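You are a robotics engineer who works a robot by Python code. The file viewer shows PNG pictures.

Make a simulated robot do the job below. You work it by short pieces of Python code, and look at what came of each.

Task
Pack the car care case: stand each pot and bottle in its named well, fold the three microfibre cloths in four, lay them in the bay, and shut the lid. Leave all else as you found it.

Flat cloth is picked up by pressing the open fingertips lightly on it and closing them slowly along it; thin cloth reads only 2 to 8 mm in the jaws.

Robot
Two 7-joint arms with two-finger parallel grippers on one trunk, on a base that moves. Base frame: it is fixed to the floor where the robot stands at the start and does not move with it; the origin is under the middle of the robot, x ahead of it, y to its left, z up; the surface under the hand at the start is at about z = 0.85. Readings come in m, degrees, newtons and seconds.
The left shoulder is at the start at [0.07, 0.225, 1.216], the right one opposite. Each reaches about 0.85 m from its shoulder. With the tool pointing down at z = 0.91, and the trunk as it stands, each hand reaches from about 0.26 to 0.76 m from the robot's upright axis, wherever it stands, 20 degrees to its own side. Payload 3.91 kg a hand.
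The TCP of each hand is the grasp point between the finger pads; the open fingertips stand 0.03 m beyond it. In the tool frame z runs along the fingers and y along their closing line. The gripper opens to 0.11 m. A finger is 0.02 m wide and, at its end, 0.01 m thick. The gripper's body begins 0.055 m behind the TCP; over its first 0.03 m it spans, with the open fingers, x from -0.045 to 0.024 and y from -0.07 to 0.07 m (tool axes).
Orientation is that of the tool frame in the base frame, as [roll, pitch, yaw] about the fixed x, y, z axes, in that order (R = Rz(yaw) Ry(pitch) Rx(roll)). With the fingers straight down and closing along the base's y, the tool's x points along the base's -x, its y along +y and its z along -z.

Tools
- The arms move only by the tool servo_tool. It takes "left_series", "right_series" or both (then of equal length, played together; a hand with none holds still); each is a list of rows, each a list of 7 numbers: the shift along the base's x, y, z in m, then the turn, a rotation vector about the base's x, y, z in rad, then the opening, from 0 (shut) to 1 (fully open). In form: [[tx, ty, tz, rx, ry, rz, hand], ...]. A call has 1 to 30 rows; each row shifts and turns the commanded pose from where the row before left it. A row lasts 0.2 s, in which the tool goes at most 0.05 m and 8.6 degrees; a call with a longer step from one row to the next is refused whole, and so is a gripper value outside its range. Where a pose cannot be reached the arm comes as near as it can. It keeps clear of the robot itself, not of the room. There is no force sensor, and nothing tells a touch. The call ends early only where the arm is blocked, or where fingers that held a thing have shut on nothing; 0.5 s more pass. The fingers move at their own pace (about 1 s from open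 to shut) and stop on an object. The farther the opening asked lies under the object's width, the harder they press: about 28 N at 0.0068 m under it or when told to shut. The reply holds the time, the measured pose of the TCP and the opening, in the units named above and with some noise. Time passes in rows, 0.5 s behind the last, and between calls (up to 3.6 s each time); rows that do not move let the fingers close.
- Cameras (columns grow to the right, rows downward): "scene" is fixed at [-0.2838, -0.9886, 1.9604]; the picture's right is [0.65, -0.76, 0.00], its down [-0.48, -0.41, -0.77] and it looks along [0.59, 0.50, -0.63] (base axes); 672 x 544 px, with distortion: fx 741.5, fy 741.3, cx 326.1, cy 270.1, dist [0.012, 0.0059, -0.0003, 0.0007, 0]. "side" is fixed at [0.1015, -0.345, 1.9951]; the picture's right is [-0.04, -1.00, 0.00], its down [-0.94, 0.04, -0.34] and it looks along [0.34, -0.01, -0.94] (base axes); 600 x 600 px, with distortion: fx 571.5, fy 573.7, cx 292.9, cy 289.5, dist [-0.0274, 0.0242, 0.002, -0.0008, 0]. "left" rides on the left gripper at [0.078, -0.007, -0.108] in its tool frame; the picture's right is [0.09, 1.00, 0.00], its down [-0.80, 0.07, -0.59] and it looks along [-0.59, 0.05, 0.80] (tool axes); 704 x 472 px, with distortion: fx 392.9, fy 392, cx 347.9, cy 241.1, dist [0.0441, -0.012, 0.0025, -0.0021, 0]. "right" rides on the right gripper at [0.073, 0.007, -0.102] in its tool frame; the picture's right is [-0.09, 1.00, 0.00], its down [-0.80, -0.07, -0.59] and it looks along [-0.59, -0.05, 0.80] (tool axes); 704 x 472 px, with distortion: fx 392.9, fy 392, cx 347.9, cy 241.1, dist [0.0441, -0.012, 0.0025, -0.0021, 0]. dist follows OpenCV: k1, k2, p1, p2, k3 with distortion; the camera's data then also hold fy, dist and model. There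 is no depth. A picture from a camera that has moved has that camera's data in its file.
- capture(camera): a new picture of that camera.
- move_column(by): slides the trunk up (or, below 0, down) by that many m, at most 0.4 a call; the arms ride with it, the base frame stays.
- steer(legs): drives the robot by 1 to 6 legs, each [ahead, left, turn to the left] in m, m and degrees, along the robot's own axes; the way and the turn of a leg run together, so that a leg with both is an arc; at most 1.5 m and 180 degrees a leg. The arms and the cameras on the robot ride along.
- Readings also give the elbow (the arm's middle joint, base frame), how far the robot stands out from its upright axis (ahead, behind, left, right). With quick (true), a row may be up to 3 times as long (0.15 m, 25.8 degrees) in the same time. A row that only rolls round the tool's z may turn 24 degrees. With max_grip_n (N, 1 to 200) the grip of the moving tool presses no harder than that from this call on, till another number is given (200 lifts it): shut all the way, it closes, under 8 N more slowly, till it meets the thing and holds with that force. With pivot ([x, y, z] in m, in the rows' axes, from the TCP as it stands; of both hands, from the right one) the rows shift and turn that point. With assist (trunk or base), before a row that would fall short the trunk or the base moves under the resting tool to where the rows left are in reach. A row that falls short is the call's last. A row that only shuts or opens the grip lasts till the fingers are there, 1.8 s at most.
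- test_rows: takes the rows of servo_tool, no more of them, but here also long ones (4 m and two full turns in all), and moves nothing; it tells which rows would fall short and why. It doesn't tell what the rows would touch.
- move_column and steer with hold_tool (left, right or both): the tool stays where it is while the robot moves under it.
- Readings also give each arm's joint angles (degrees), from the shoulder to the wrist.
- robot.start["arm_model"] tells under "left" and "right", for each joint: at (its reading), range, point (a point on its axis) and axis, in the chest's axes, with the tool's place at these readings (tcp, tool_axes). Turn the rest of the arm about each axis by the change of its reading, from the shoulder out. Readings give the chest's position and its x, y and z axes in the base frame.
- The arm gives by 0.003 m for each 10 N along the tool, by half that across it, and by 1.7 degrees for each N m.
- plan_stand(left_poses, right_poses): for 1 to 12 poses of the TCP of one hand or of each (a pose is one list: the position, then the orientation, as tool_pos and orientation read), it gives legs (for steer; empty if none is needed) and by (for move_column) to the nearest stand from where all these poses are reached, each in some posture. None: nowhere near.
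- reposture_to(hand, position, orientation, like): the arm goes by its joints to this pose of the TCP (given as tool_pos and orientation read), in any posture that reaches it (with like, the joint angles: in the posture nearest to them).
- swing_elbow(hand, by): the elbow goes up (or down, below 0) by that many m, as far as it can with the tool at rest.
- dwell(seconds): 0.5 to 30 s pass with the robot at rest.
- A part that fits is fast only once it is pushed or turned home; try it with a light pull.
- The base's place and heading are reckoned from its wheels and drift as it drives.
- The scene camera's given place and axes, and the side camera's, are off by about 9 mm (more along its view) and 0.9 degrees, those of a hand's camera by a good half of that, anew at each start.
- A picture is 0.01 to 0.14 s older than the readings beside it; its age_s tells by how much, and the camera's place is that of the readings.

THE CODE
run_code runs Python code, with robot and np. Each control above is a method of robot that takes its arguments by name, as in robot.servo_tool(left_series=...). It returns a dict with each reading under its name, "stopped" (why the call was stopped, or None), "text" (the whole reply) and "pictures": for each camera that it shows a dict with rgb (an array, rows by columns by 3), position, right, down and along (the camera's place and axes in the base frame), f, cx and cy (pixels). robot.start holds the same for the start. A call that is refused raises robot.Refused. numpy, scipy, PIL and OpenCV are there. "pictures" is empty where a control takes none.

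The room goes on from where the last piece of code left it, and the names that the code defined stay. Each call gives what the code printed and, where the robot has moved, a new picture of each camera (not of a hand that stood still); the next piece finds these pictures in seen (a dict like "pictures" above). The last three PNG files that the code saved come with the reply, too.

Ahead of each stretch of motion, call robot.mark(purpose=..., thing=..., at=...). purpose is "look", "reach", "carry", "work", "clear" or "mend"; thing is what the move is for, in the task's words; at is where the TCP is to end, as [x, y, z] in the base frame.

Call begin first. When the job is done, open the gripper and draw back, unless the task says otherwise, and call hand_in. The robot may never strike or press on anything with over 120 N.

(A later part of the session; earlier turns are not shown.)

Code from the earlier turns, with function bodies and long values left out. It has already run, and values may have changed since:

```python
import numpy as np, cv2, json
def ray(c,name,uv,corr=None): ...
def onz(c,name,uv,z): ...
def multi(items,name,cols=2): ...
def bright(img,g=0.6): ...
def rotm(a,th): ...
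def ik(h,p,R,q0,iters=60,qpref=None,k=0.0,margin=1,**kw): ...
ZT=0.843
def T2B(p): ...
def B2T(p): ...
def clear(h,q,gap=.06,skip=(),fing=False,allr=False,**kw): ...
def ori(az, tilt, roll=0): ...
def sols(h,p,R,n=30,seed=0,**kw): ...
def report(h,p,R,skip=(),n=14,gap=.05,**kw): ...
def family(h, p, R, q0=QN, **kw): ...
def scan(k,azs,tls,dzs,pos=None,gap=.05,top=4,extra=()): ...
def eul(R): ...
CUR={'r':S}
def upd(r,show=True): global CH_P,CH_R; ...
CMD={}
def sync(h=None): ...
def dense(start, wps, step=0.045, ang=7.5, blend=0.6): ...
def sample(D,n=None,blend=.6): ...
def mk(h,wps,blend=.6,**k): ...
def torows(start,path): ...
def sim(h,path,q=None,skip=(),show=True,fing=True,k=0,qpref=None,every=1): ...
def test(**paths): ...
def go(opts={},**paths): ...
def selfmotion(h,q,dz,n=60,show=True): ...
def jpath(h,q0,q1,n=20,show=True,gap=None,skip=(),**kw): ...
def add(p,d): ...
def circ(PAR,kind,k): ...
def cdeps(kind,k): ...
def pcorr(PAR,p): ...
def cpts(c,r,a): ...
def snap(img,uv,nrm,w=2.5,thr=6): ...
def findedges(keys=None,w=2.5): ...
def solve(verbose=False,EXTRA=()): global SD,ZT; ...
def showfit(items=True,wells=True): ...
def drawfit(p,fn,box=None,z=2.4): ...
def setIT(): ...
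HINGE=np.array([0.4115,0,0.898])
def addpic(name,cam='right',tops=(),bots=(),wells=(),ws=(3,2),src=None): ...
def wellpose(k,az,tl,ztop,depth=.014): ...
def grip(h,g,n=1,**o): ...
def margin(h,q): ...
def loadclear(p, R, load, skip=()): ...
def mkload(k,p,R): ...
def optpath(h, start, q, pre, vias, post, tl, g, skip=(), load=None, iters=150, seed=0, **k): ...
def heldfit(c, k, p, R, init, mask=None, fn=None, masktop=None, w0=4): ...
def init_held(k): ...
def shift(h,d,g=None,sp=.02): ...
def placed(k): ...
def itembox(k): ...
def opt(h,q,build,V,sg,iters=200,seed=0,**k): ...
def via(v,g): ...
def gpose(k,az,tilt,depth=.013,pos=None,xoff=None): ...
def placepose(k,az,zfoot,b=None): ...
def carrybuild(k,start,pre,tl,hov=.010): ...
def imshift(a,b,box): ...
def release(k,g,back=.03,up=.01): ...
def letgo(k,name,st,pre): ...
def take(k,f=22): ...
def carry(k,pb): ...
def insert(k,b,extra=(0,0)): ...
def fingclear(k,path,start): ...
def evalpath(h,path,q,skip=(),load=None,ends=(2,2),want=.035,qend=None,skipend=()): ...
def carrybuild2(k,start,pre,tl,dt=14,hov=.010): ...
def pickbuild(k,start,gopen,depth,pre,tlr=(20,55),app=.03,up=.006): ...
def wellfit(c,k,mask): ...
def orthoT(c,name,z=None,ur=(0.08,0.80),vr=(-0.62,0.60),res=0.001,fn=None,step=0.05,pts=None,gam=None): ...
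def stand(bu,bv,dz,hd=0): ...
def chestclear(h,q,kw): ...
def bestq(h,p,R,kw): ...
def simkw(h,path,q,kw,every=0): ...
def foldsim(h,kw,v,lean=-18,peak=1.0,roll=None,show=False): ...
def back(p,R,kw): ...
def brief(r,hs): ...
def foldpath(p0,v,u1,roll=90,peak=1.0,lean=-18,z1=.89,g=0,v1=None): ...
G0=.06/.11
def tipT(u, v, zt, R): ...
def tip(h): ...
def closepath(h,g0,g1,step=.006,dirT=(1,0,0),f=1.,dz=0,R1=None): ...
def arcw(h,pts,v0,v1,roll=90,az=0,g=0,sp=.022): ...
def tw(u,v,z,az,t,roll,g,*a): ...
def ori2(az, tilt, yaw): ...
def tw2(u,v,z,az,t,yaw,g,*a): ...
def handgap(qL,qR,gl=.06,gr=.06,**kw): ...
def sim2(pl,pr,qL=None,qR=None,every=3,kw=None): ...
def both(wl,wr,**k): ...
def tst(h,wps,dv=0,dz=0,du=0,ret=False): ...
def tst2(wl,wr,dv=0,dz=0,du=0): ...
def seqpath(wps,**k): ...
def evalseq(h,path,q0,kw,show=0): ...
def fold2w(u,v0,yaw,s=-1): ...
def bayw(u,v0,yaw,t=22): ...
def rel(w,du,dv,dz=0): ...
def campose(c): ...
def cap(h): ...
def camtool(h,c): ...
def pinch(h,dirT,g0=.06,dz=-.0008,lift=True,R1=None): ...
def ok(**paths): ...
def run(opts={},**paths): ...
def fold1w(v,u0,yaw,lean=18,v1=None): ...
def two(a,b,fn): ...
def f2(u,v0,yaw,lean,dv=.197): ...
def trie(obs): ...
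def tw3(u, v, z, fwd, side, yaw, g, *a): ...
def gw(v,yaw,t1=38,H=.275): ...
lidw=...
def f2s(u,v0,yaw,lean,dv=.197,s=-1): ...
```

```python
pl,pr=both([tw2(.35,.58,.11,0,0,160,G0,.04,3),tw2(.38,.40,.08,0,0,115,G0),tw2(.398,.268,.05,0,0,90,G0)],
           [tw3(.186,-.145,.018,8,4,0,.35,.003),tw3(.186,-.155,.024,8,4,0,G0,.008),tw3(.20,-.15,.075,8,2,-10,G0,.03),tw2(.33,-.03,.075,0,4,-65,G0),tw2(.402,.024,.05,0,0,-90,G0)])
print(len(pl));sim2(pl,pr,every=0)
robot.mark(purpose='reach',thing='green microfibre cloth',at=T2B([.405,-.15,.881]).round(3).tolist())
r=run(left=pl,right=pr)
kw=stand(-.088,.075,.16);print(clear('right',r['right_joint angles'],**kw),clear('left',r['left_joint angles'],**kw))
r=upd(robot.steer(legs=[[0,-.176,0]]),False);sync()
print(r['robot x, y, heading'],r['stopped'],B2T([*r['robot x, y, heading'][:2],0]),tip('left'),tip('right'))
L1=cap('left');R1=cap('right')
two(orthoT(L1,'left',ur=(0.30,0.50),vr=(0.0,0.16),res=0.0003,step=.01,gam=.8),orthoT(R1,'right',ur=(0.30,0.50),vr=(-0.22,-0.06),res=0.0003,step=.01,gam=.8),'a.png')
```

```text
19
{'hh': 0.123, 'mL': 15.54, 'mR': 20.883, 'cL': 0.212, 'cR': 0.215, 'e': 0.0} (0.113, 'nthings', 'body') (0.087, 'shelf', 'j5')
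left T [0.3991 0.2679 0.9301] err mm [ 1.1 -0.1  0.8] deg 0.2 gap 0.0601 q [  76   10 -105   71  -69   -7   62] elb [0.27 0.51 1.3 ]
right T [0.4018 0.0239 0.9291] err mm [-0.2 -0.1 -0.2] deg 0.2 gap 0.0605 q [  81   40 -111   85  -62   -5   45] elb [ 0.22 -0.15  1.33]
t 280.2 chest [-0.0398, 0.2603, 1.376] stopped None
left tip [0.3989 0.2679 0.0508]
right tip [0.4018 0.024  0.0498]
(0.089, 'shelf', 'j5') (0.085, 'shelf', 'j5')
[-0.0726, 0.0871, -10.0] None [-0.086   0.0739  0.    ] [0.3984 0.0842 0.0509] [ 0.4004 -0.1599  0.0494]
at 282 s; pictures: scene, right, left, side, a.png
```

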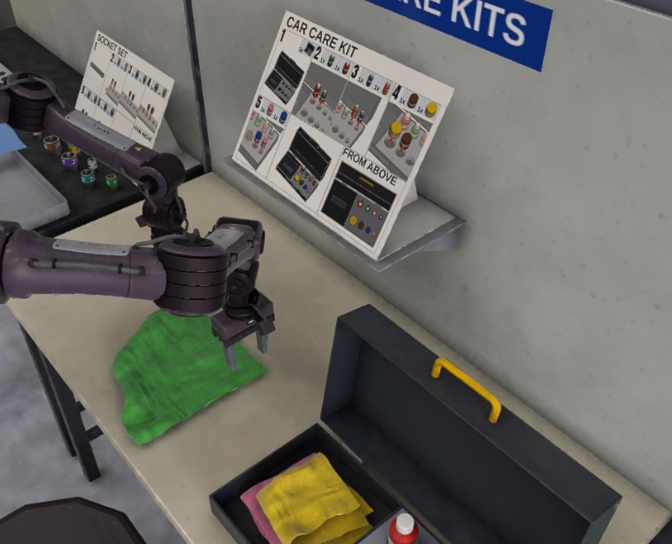

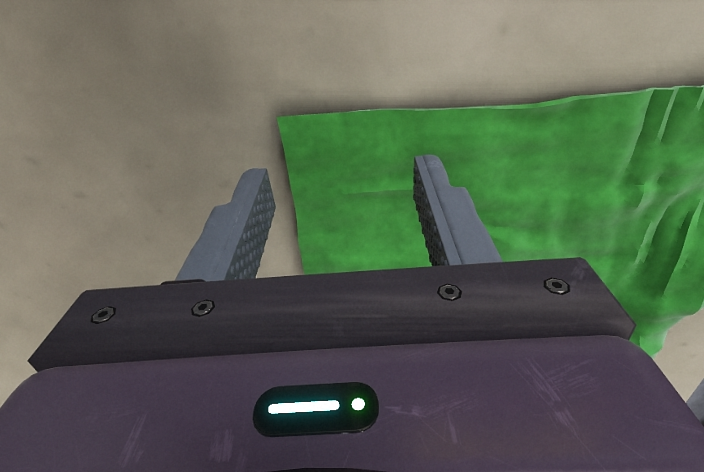

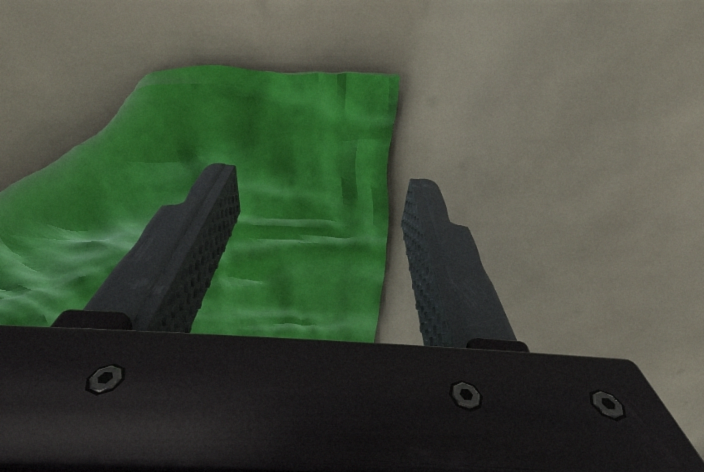

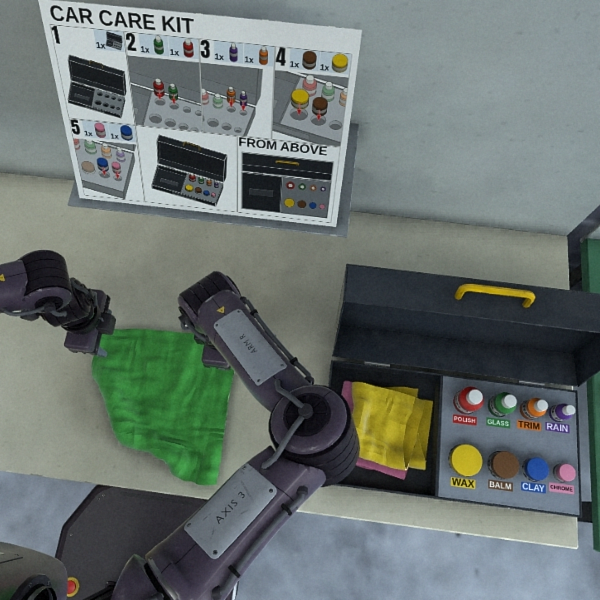

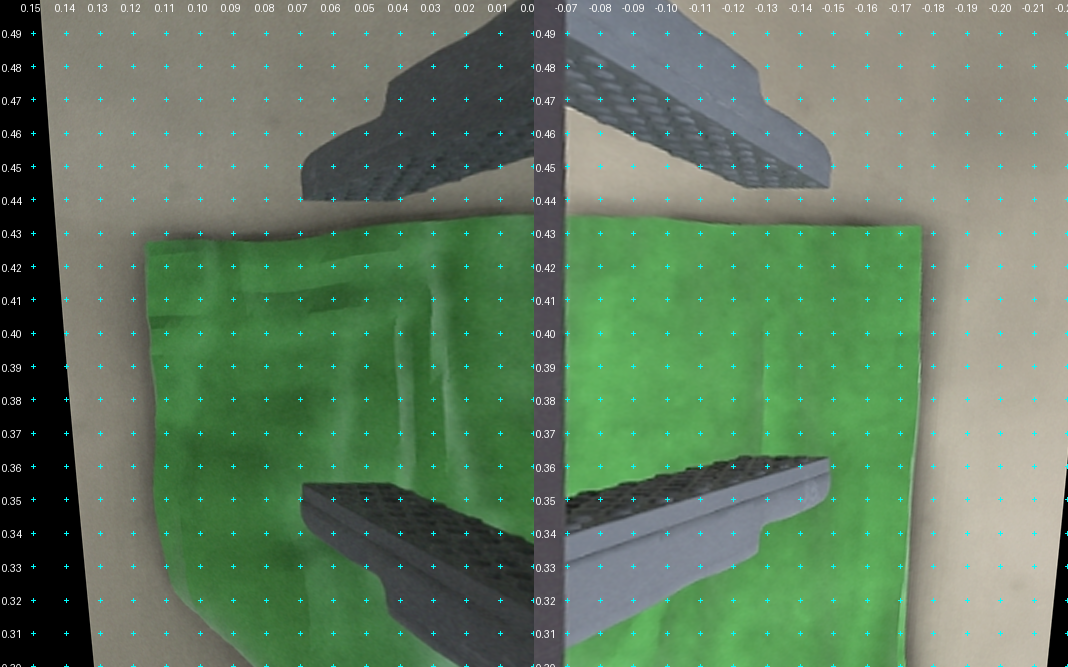

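```python
g0=.05
for h in ['left','right']: CMD[h][0]=camtool(h,{'left':L1,'right':R1}[h])[0]
DL=dense(CMD['left'],[tw2(.4065,.090,.013,0,-2,90,g0/.11,.02),tw2(.4065,.090,.0006,0,-2,90,g0/.11,.008)]);DR=dense(CMD['right'],[tw2(.411,-.150,.013,0,-2,-90,g0/.11,.02),tw2(.411,-.150,.0003,0,-2,-90,g0/.11,.008)])
r=run(left=sample(DL,6,.4),right=sample(DR,6,.4))
robot.mark(purpose='work',thing='green microfibre cloth',at=T2B([.39,-.15,.91]).round(3).tolist())
r=run(left=pinch('left',(-1,0,0),g0=g0,dz=-.0003),right=pinch('right',(-1,0,0),g0=g0,dz=-.0005))
```

```text
left T [0.4072 0.0908 0.8813] err mm [-0.3  0.8  1.4] deg 0.2 gap 0.0512 q [  72    5 -108   59  -65   -4   55] elb [0.27 0.3  1.27]
right T [ 0.4123 -0.1479  0.8806] err mm [0.2 2.1 1. ] deg 0.1 gap 0.0512 q [  75   32 -112   72  -59   -2   42] elb [ 0.23 -0.3   1.3 ]
t 284.2 chest [-0.0711, 0.082, 1.3761] stopped None
left tip [0.4062 0.0908 0.002 ]
right tip [ 0.4112 -0.1479  0.0013]
left T [0.3799 0.0909 0.911 ] err mm [0.4 0.9 0.4] deg 0.1 gap 0.0102 q [  74   11 -105   72  -69   -8   62] elb [0.27 0.33 1.29]
right T [ 0.3837 -0.1485  0.9107] err mm [-0.4  1.5  0.6] deg 0.2 gap 0.004 q [  78   38 -110   84  -63   -6   46] elb [ 0.22 -0.33  1.32]
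t 287.8 chest [-0.0706, 0.0816, 1.376] stopped None
left tip [0.3789 0.091  0.0317]
right tip [ 0.3825 -0.1485  0.0315]
at 288 s; pictures: scene, right, left, side
```

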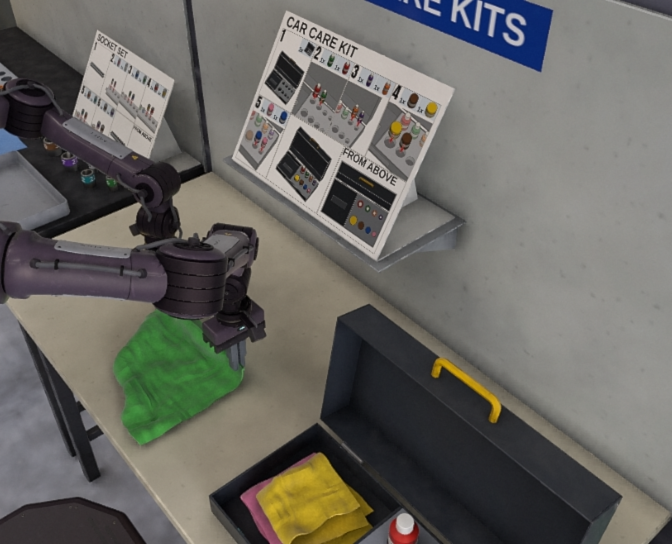

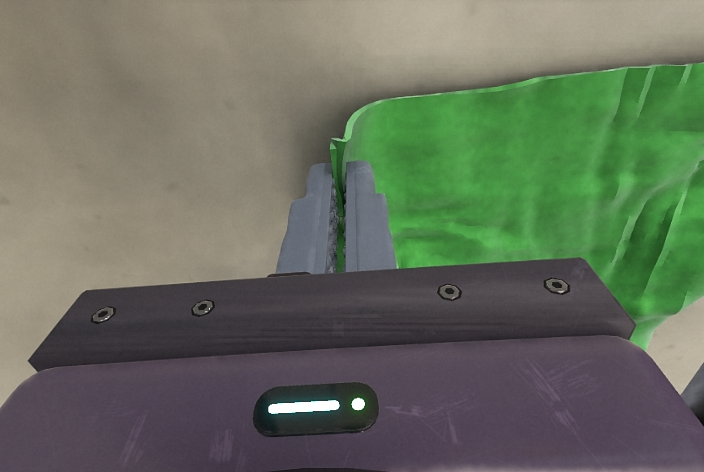

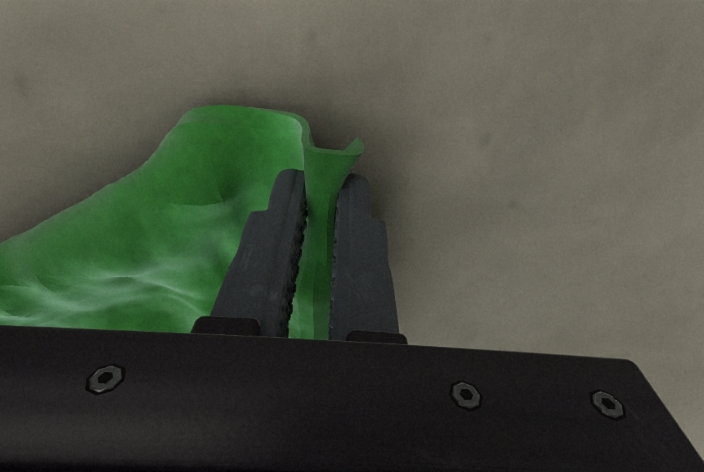

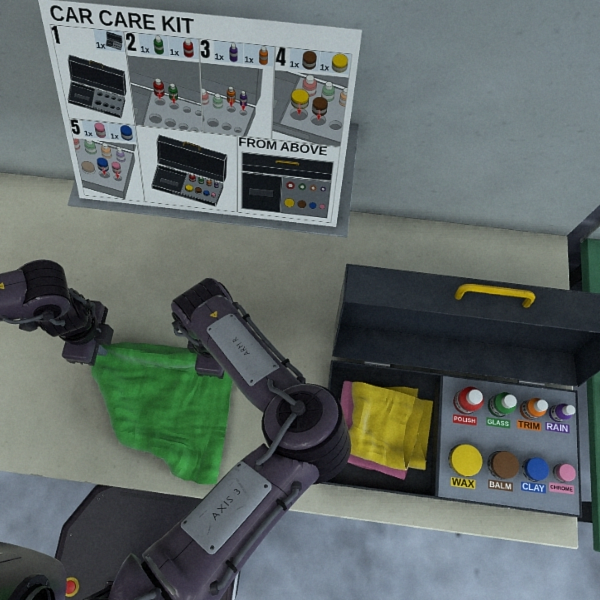

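```python
A=[(.36,.08,6,0),(.355,.17,22,.001),(.385,.255,33,.002),(.435,.285,36,.0025),(.478,.285,36,.0025)]
pl,pr=both([tw2(u,.090+d,z,0,t,90,0,.03) for u,z,t,d in A],[tw2(u,-.150-d,z,0,t,-90,0,.03) for u,z,t,d in A])
sim2(pl,pr,every=0)
for h,pa in [('left',pl),('right',pr)]: print(sim(h,pa[-6:],show=False)[0])
r=run(left=pl,right=pr)
Sx=cap('side');Cx=cap('scene')
multi([(bright(Cx['rgb'],.7),(110,140,330,400),3.5,20),(bright(Sx['rgb'],.7),(30,220,270,400),3.5,20)],'a.png')
```

```text
{'hh': 0.117, 'mL': 1.017, 'mR': 13.706, 'cL': 0.147, 'cR': 0.162, 'e': 0.0} (0.091, 'shelf', 'j5') (0.094, 'shelf', 'j5')
(0.056, 'shelf', 'finger')
(0.056, 'shelf', 'finger')
left T [0.4599 0.0924 1.1593] err mm [-0.5 -0.1  0.8] deg 0.2 gap 0.0084 q [ 113   16 -114  104  -66  -19   87] elb [0.26 0.36 1.48]
right T [ 0.4597 -0.1507  1.159 ] err mm [-0.7  1.8  0.5] deg 0.4 gap 0.0037 q [ 99  57 -99 115 -66 -26  53] elb [ 0.15 -0.4   1.4 ]
t 291.2 chest [-0.0715, 0.0816, 1.3758] stopped None
left tip [0.4775 0.0923 0.2858]
right tip [ 0.4772 -0.1506  0.2854]
at 291 s; pictures: scene, right, left, side, a.png
```

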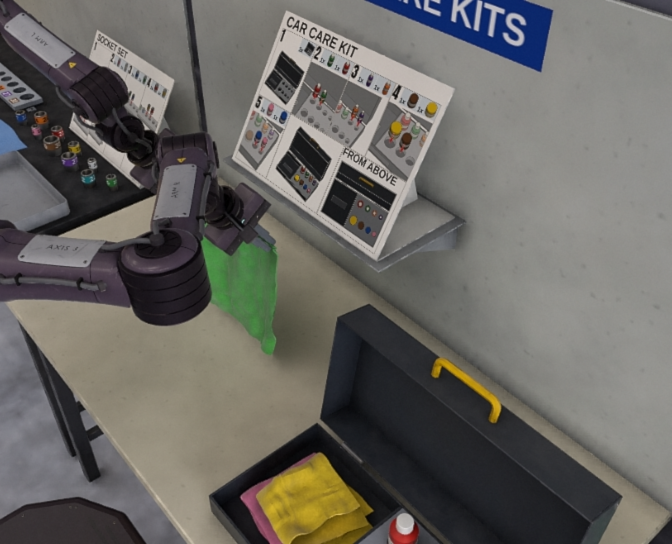

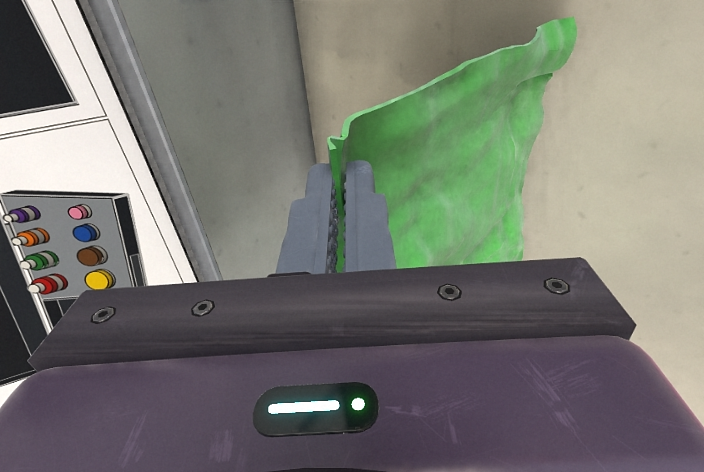

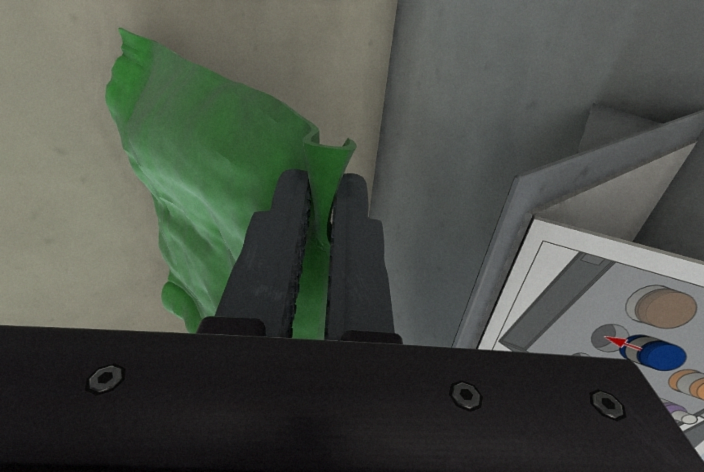

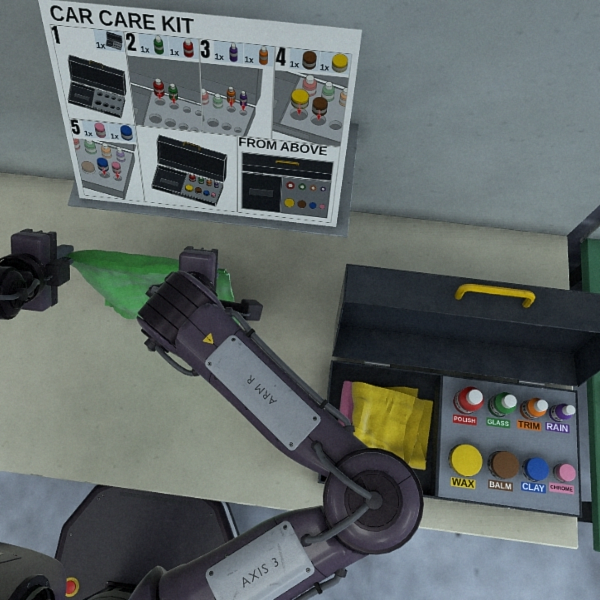

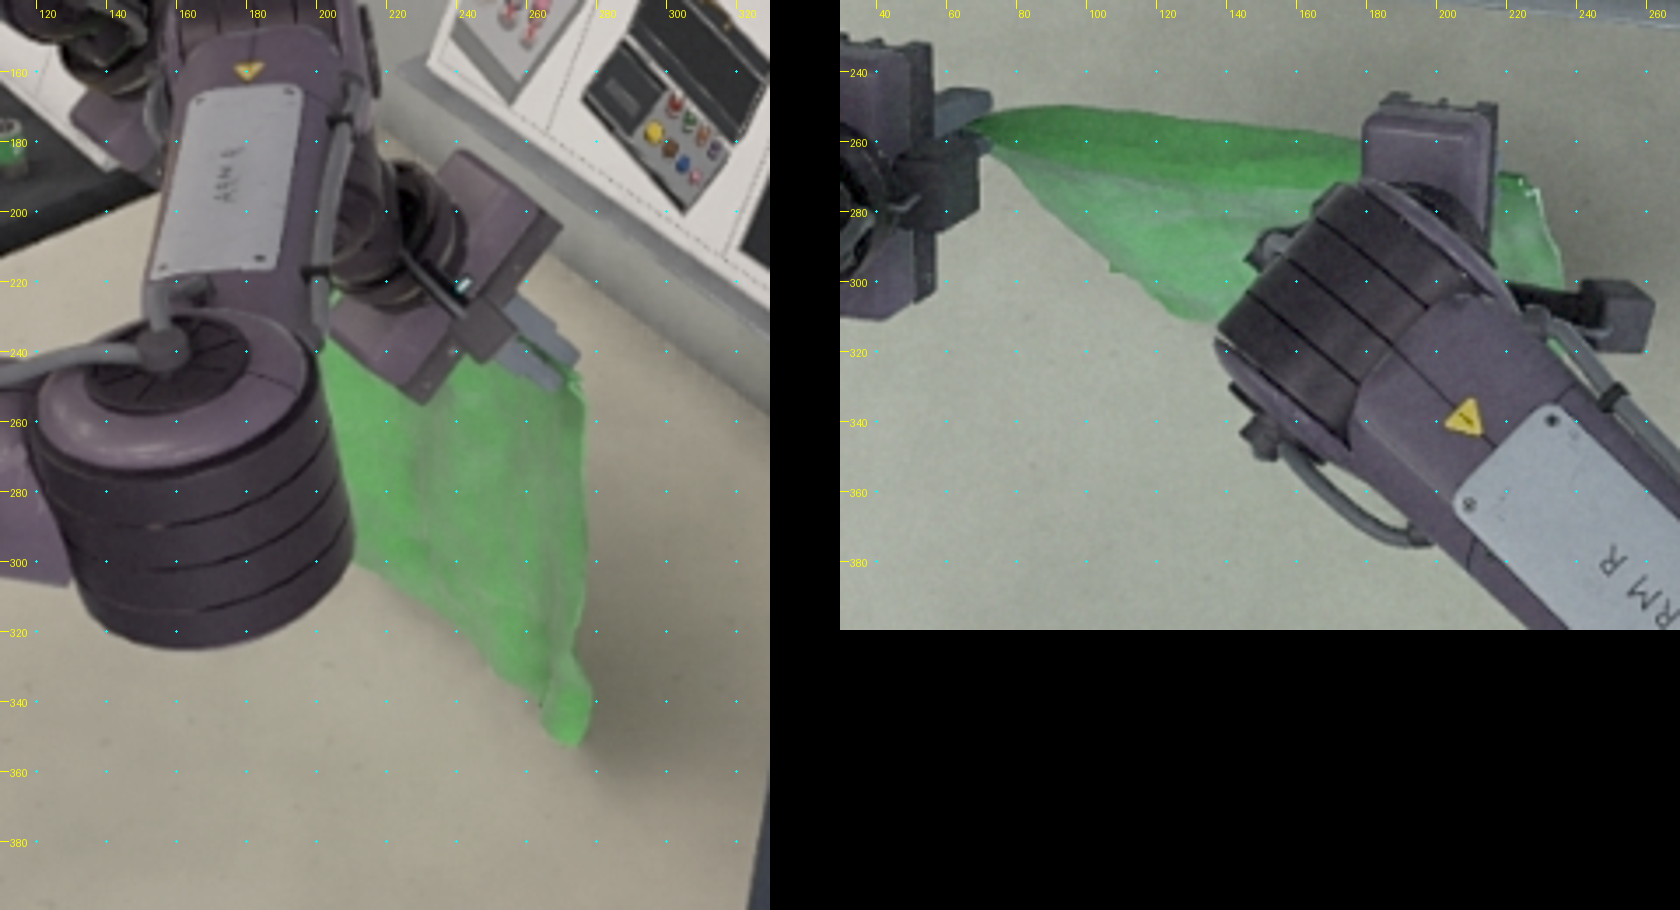

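```python
L1=cap('left');R1=cap('right')
def onu(c,name,uv,u):
    t,d=ray(c,name,uv);t=B2T(t);d=B2T(d[0]);return (t+d*(u-t[0])/d[0]).round(3)
for z in (.87,.885,.90,.92): print(z,'L',B2T(onz(L1,'left',(120,28),z)).round(3),'R',B2T(onz(R1,'right',(575,18),z)).round(3),'side',B2T(onz(Sx,'side',(128,311),z)).round(3),B2T(onz(Sx,'side',(107,297),z)).round(3),'scene',B2T(onz(Cx,'scene',(274,352),z)).round(3))
print(trie([(L1,'left',(120,28)),(Sx,'side',(107,297))]),trie([(L1,'left',(120,28)),(Sx,'side',(128,311))]),trie([(R1,'right',(575,18)),(Cx,'scene',(274,352))]))
multi([(bright(L1['rgb'],.6),(80,0,380,340),2.8,20),(bright(R1['rgb'],.9),(320,0,620,280),2.8,20)],'a.png')
```

```text
0.87 L [0.47  0.102 0.87 ] R [ 0.447 -0.171  0.87 ] side [0.464 0.058 0.87 ] [0.489 0.109 0.87 ] scene [ 0.468 -0.161  0.87 ]
0.885 L [0.468 0.105 0.885] R [ 0.445 -0.173  0.885] side [0.46  0.053 0.885] [0.484 0.103 0.885] scene [ 0.46  -0.173  0.885]
0.9 L [0.465 0.107 0.9  ] R [ 0.442 -0.176  0.9  ] side [0.456 0.048 0.9  ] [0.48  0.097 0.9  ] scene [ 0.452 -0.185  0.9  ]
0.92 L [0.462 0.111 0.92 ] R [ 0.439 -0.179  0.92 ] side [0.451 0.042 0.92 ] [0.474 0.09  0.92 ] scene [ 0.441 -0.201  0.92 ]
(array([0.475, 0.103, 0.888]), [[13.4, 3.1], [-1.5, 3.8]]) (array([0.486, 0.087, 0.785]), [[1.6, 0.3], [-0.2, 0.5]]) (array([ 0.449, -0.178,  0.895]), [[-7.5, -4.9], [-3.2, 0.6]])
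at 295 s; pictures: a.png
```

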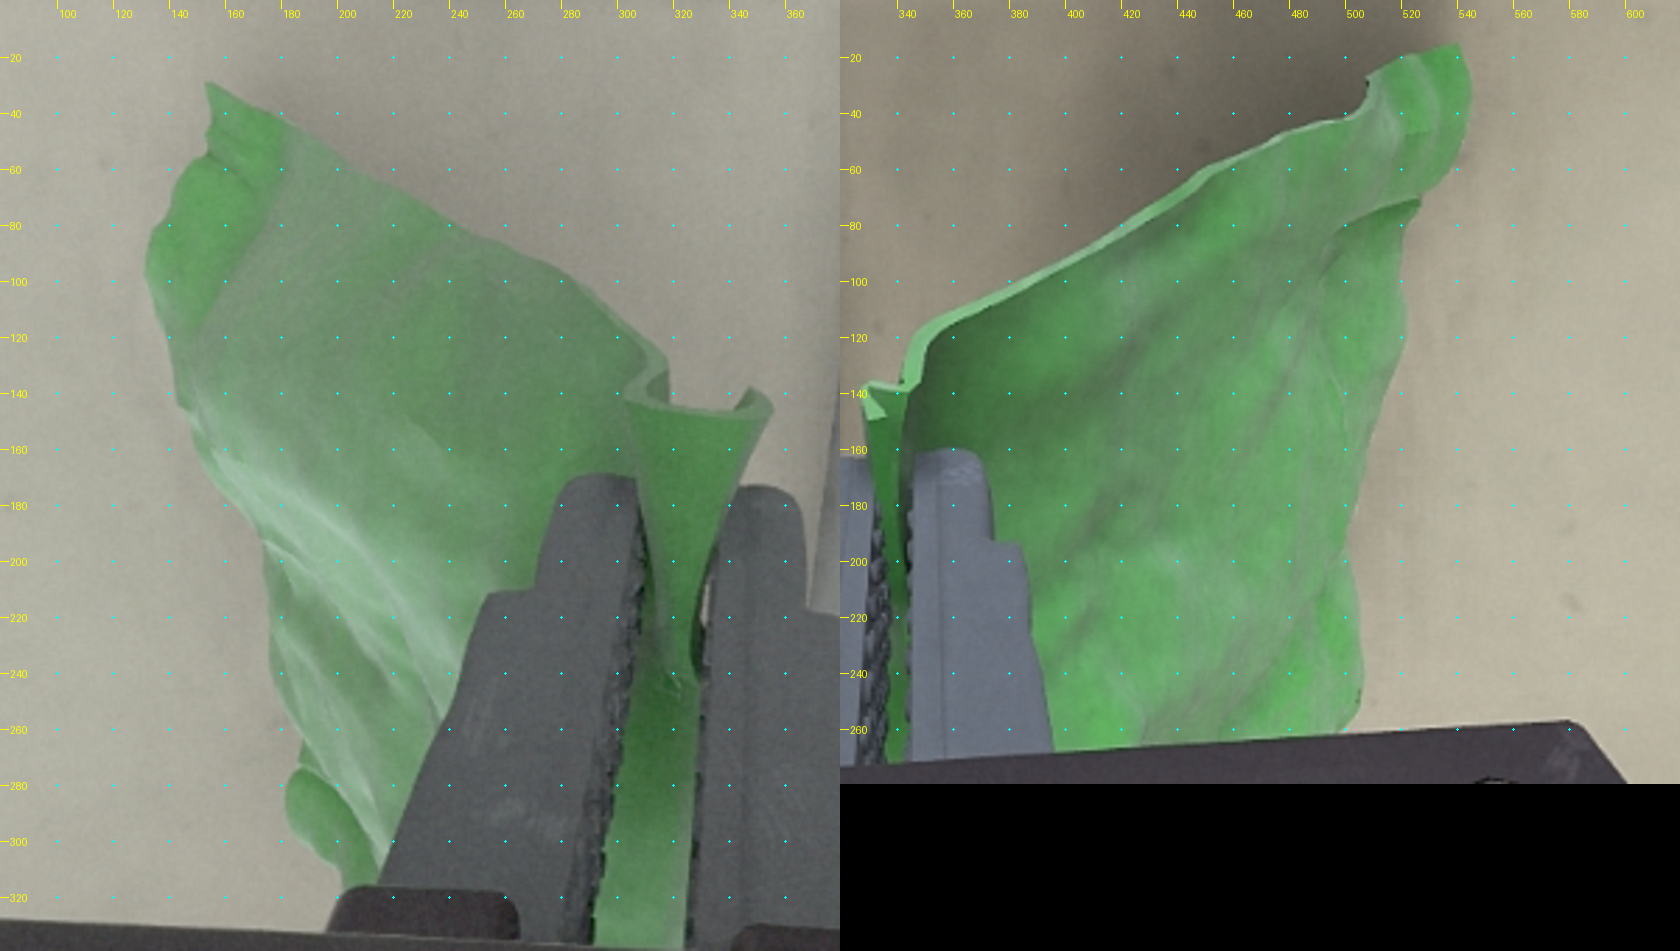

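```python
A=[(.474,.268,35),(.452,.247,32),(.40,.212,27),(.32,.15,18),(.247,.086,10)]
pl,pr=both([tw2(u,.0925,z,0,t,90,0,.025) for u,z,t in A],[tw2(u,-.1535,z,0,t,-90,0,.025) for u,z,t in A])
sim2(pl,pr,every=0)
r=run(left=pl,right=pr)
Sx=cap('side');Cx=cap('scene');L1=cap('left');R1=cap('right')
two(orthoT(L1,'left',ur=(0.22,0.50),vr=(-0.05,0.16),res=0.0004,step=.02,gam=.7),orthoT(R1,'right',ur=(0.22,0.50),vr=(-0.22,-0.01),res=0.0004,step=.02,gam=.8),'a.png')
two(orthoT(Sx,'side',ur=(0.15,0.55),vr=(-0.25,0.2),res=0.0006,step=.05,gam=.8),orthoT(Cx,'scene',ur=(0.15,0.55),vr=(-0.25,0.2),res=0.0006,step=.05,gam=.8),'b.png')
```

```text
{'hh': 0.121, 'mL': 17.175, 'mR': 16.305, 'cL': 0.108, 'cR': 0.125, 'e': 0.0} (0.095, 'shelf', 'body') (0.095, 'shelf', 'body')
left T [0.2412 0.0931 0.9653] err mm [-0.5  0.6  0.5] deg 0.3 gap 0.0087 q [  90   10 -122  115  -63  -23  103] elb [0.28 0.33 1.37]
right T [ 0.2413 -0.1515  0.965 ] err mm [-0.5  2.   0.2] deg 0.4 gap 0.004 q [  81   62 -116  128  -59  -33   59] elb [ 0.13 -0.41  1.34]
t 298.4 chest [-0.0721, 0.0818, 1.3752] stopped None
left tip [0.2466 0.093  0.0865]
right tip [ 0.2467 -0.1515  0.0862]
at 298 s; pictures: scene, right, left, side, a.png, b.png
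```

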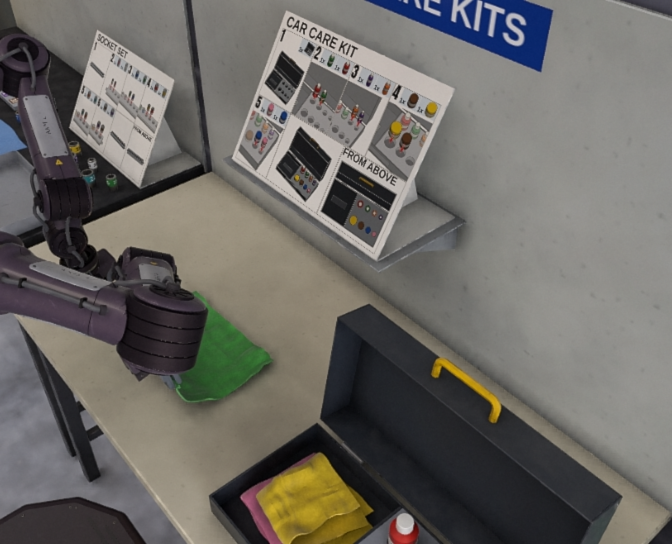

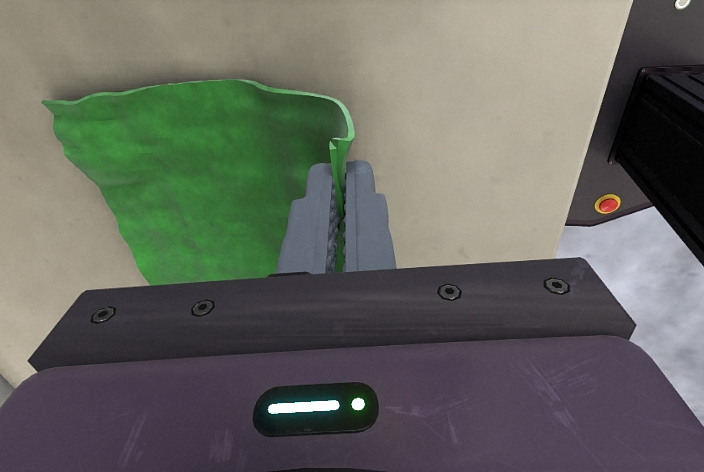

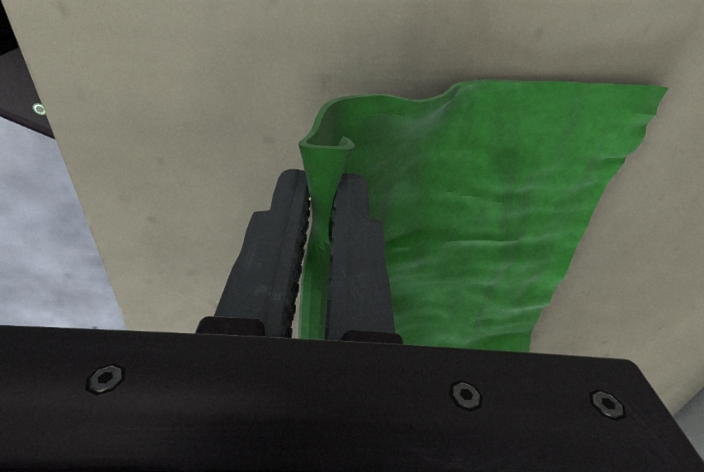

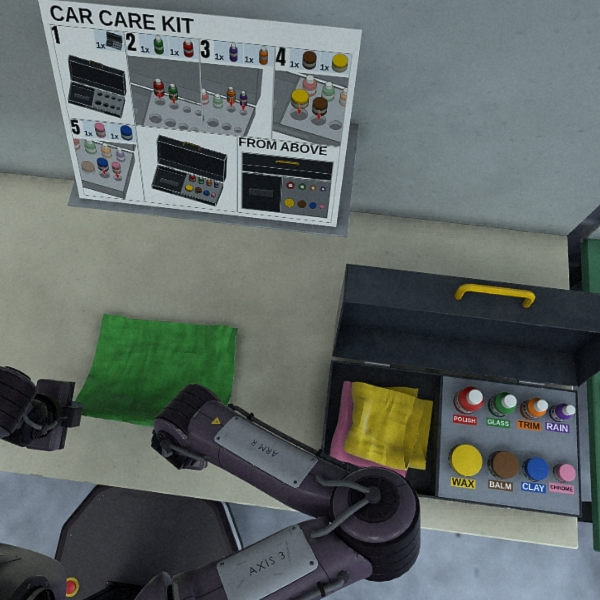

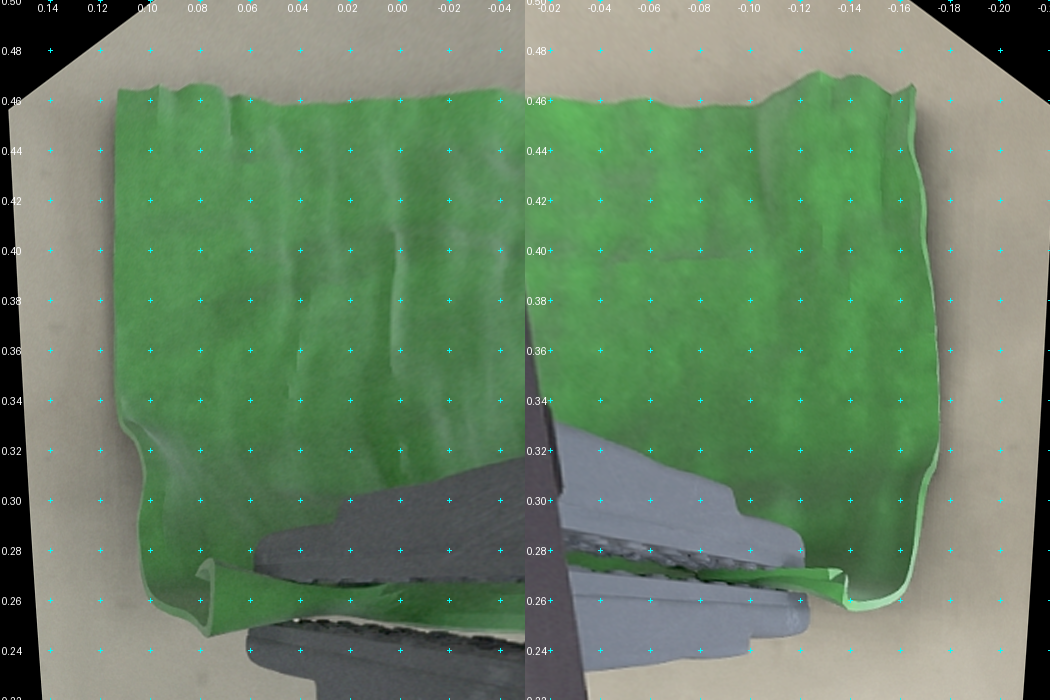

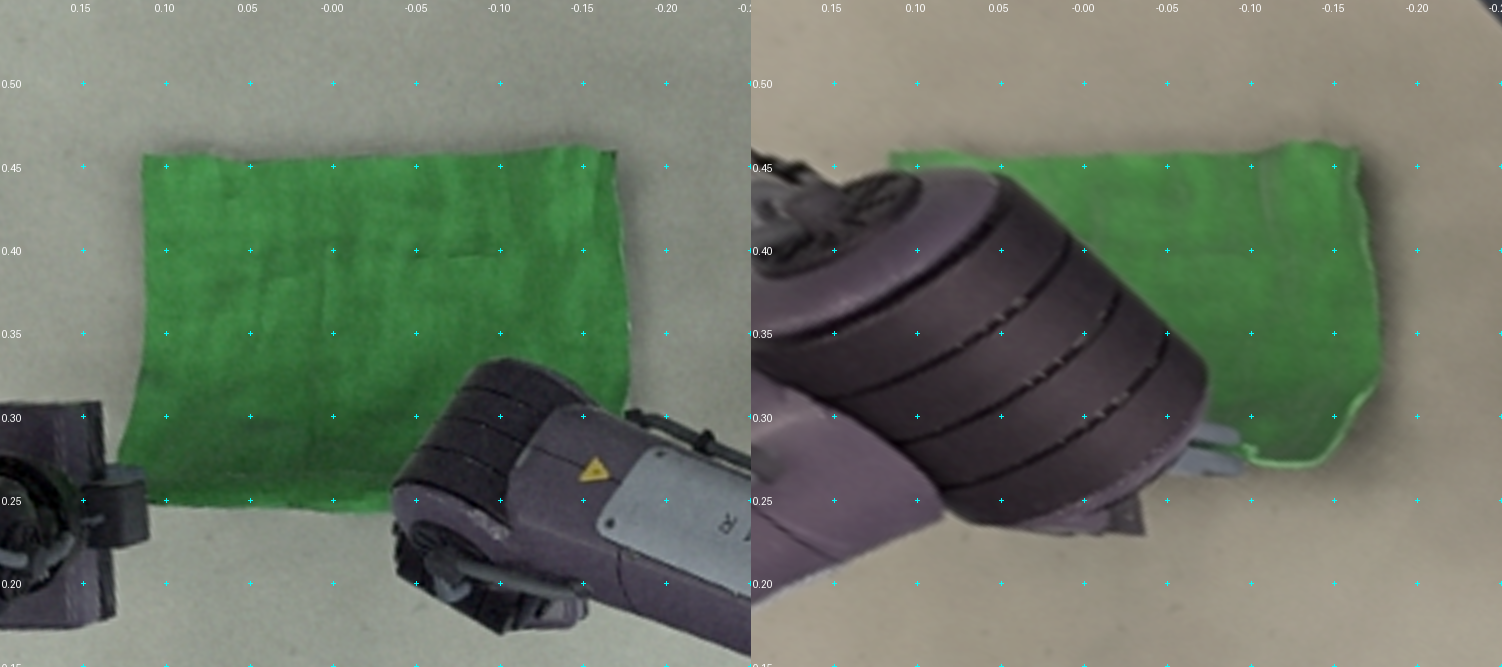

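```python
A=[(.285,.094,8,0),(.33,.092,6,.2),(.37,.07,4,.6),(.396,.046,3,.9),(.408,.028,3,1)]
pl,pr=both([tw2(u,.0925-.003*f,z,0,t,90,0,.022) for u,z,t,f in A],[tw2(u,-.1535+.003*f,z,0,t,-90,0,.022) for u,z,t,f in A])
sim2(pl,pr,every=0)
r=run(left=pl,right=pr)
L1=cap('left');R1=cap('right')
two(orthoT(L1,'left',ur=(0.27,0.49),vr=(0.0,0.15),res=0.0003,step=.01,gam=.7,z=ZT+.006),orthoT(R1,'right',ur=(0.27,0.49),vr=(-0.21,-0.06),res=0.0003,step=.01,gam=.8,z=ZT+.006),'a.png')
```

```text
{'hh': 0.118, 'mL': 21.257, 'mR': 17.019, 'cL': 0.111, 'cR': 0.128, 'e': 0.0} (0.094, 'shelf', 'j5') (0.089, 'shelf', 'j5')
left T [0.4059 0.0898 0.9078] err mm [-0.5  0.3  0.6] deg 0.2 gap 0.0084 q [  84    5 -124   73  -54    1   71] elb [0.28 0.3  1.34]
right T [ 0.4055 -0.1485  0.9071] err mm [-1.   2.  -0.1] deg 0.4 gap 0.004 q [  78   38 -112   84  -57   -9   45] elb [ 0.22 -0.33  1.32]
t 301.3 chest [-0.0706, 0.0816, 1.3758] stopped None
left tip [0.4076 0.0898 0.0286]
right tip [ 0.4072 -0.1485  0.0279]
at 301 s; pictures: scene, right, left, side, a.png
```

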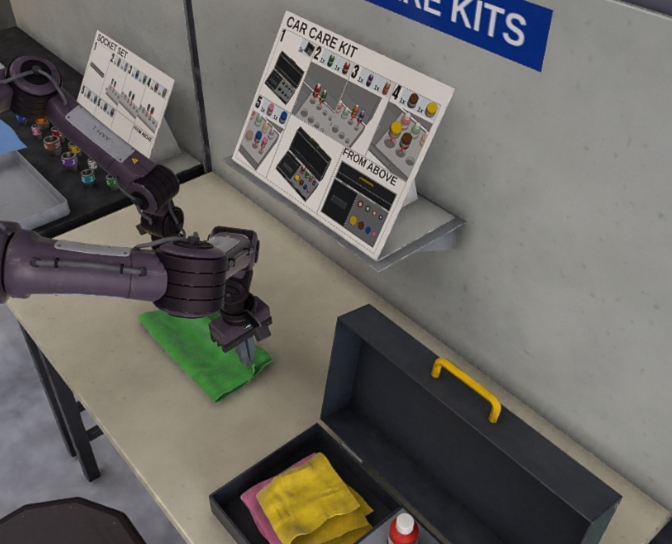

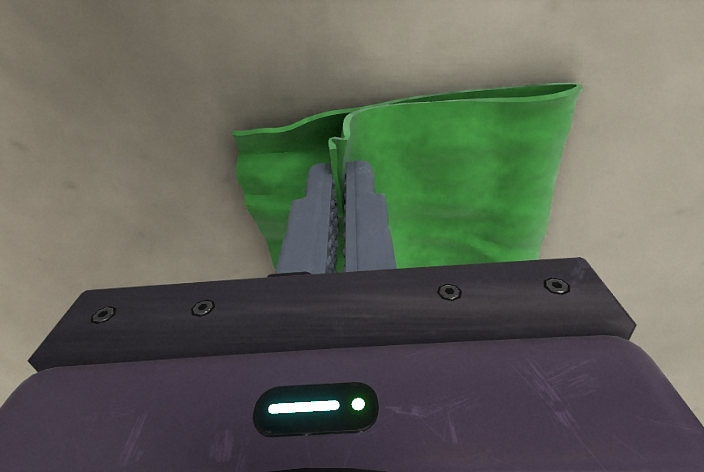

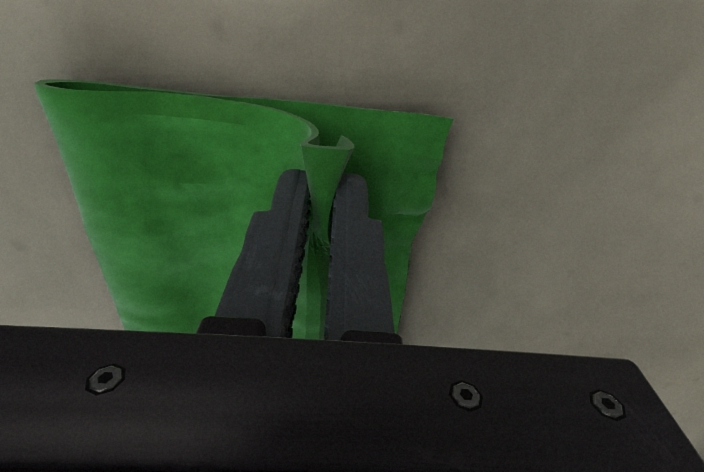

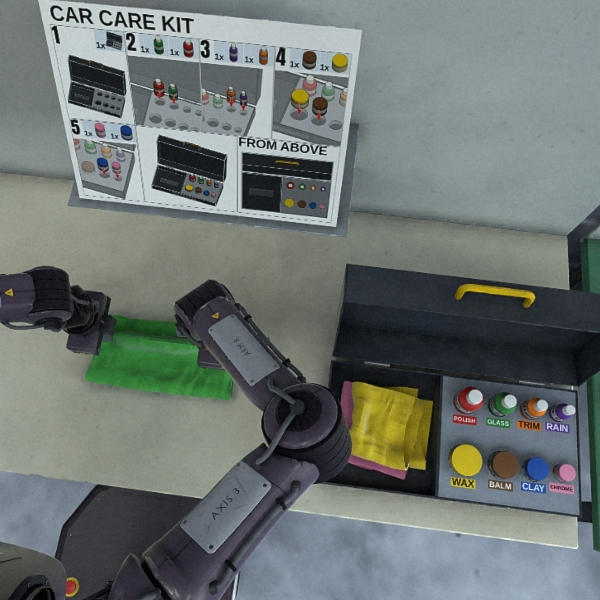

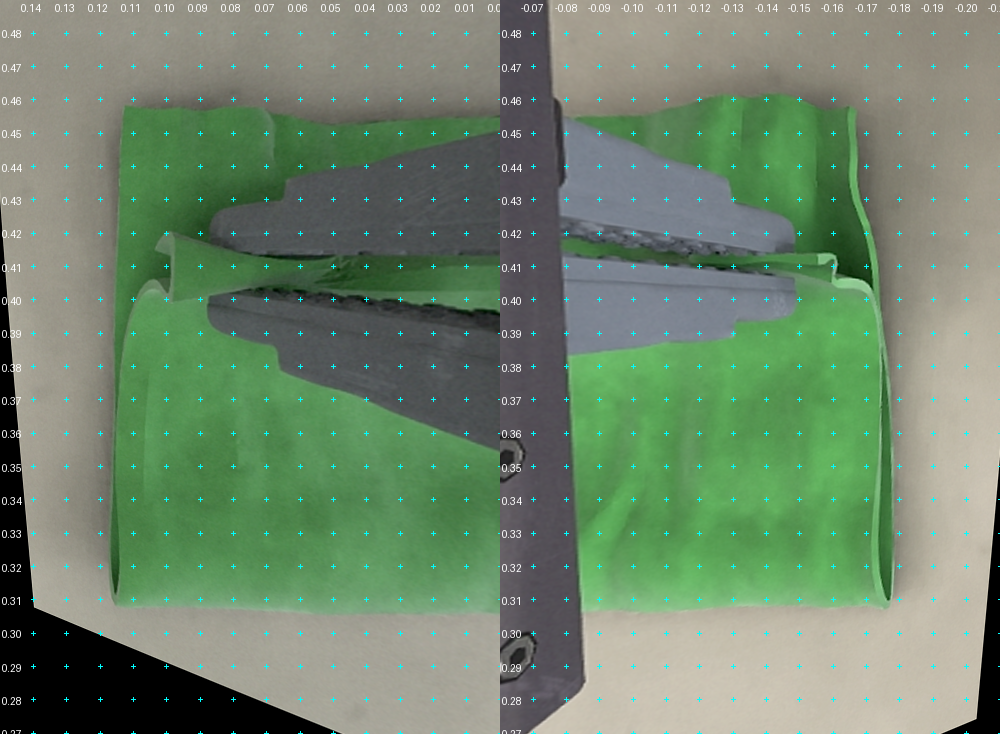

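```python
REL=[(.001,.028,3,0.),(.002,.028,3,.2),(.009,.027,2,.36),(.017,.026,0,.47),(.026,.025,-1,.55),(.035,.024,-2,.55),(.040,.026,-2,.55)]
pl=[list(tw2(.408+a,.0895,z,0,t,90,g)) for a,z,t,g in REL];pr=[list(tw2(.408+a,-.1505,z,0,t,-90,g)) for a,z,t,g in REL]
sim2(pl,pr,every=0)
robot.mark(purpose='clear',thing='green microfibre cloth',at=pr[-1][0].round(3).tolist())
r=run(left=pl,right=pr)
```

```text
{'hh': 0.11, 'mL': 19.958, 'mR': 22.203, 'cL': 0.212, 'cR': 0.249, 'e': 0.0} (0.046, 'shelf', 'j5') (0.034, 'shelf', 'j5')
left T [0.4489 0.0895 0.9056] err mm [-0.2  0.   0.3] deg 0.3 gap 0.0608 q [  82   -2 -125   54  -57   14   62] elb [0.28 0.27 1.32]
right T [ 0.4486 -0.1479  0.9056] err mm [-0.5  2.6  0.3] deg 0.4 gap 0.0601 q [  78   29 -111   66  -62    2   39] elb [ 0.24 -0.28  1.31]
t 303.2 chest [-0.07, 0.0815, 1.3758] stopped None
left tip [0.4479 0.0895 0.0263]
right tip [ 0.4476 -0.1479  0.0263]
at 303 s; pictures: scene, right, left, side
```

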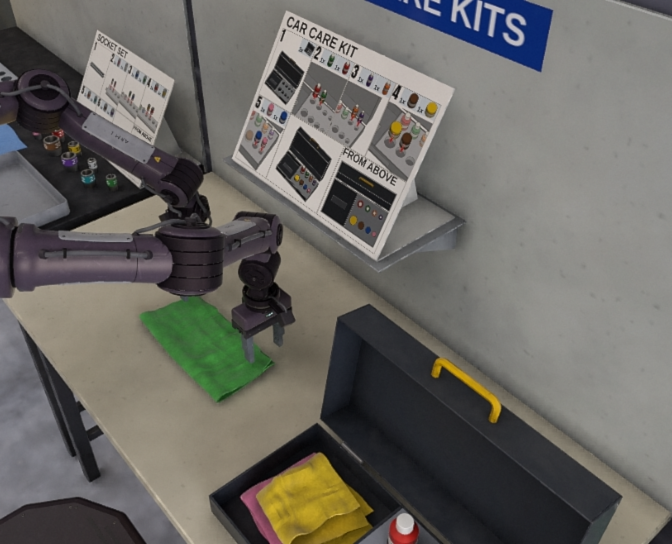

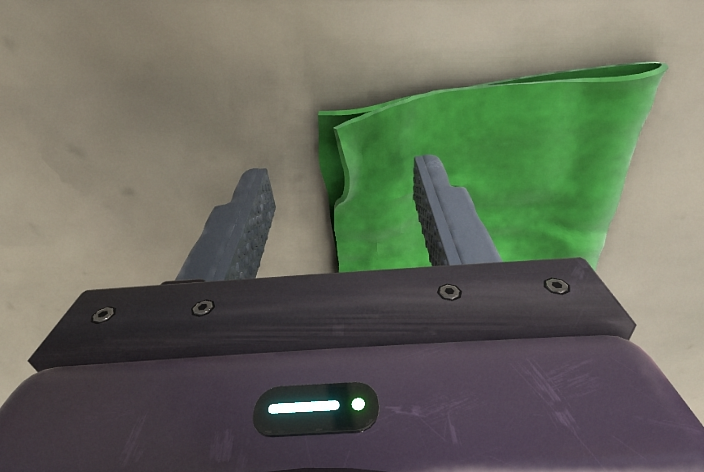

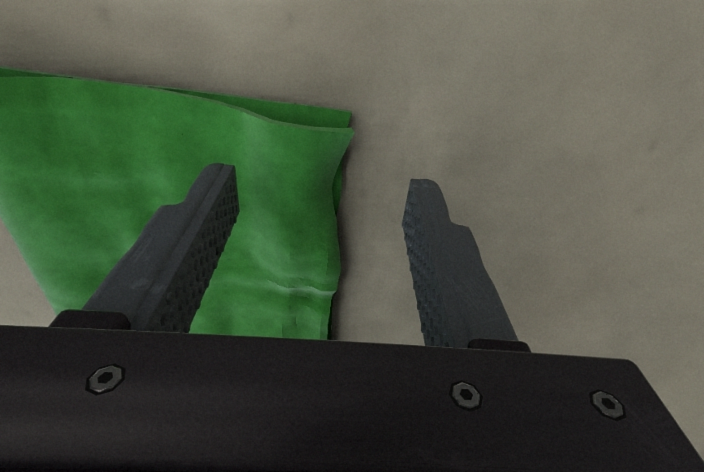

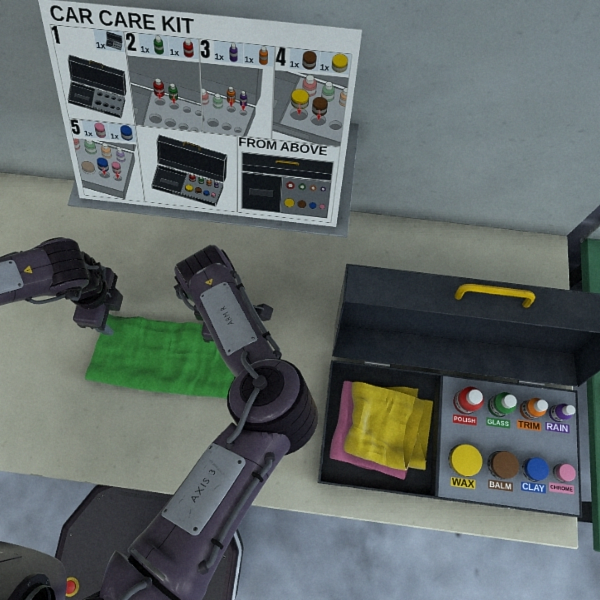

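```python
CMD['right'][0]=CMD['right'][0]+T2B([-.0006,.002,.0002])
pl,pr=both([tw2(.44,.095,.06,0,0,90,.6,.025),tw2(.37,.24,.11,0,4,90,.85),tw2(.31,.37,.13,0,8,90,1.)],
           [tw2(.44,-.149,.055,0,0,-82,G0,.025),tw2(.39,-.15,.05,90,2,-12,G0),tw2(.382,-.149,.024,90,4,0,G0,.02)])
sim2(pl,pr,every=0)
robot.mark(purpose='reach',thing='green microfibre cloth',at=T2B([.382,-.149,.881]).round(3).tolist())
r=run(left=pl,right=pr)
R1=cap('right');Sx=cap('side')
two(orthoT(R1,'right',ur=(0.28,0.49),vr=(-0.23,-0.03),res=0.0003,step=.01,gam=.8,z=ZT+.007),orthoT(Sx,'side',ur=(0.27,0.50),vr=(-0.22,0.16),res=0.0005,step=.02,gam=.8,z=ZT+.007),'a.png')
```

```text
{'hh': 0.11, 'mL': 10.457, 'mR': 15.993, 'cL': 0.202, 'cR': 0.246, 'e': 0.0} (0.046, 'shelf', 'j5') (0.036, 'shelf', 'j5')
left T [0.3059 0.3702 1.0087] err mm [ 0.1  0.2 -0.3] deg 0.2 gap 0.1088 q [  99   72 -122  120  -62  -15   45] elb [0.09 0.57 1.38]
right T [ 0.3817 -0.1514  0.9032] err mm [-0.3 -0.3  0. ] deg 0.5 gap 0.0601 q [ 65  44 -94  84 -65 -12 127] elb [ 0.19 -0.35  1.28]
t 307.3 chest [-0.0714, 0.0836, 1.375] stopped None
left tip [0.3101 0.3701 0.1297]
right tip [ 0.3816 -0.1492  0.024 ]
at 307 s; pictures: scene, right, left, side, a.png
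```

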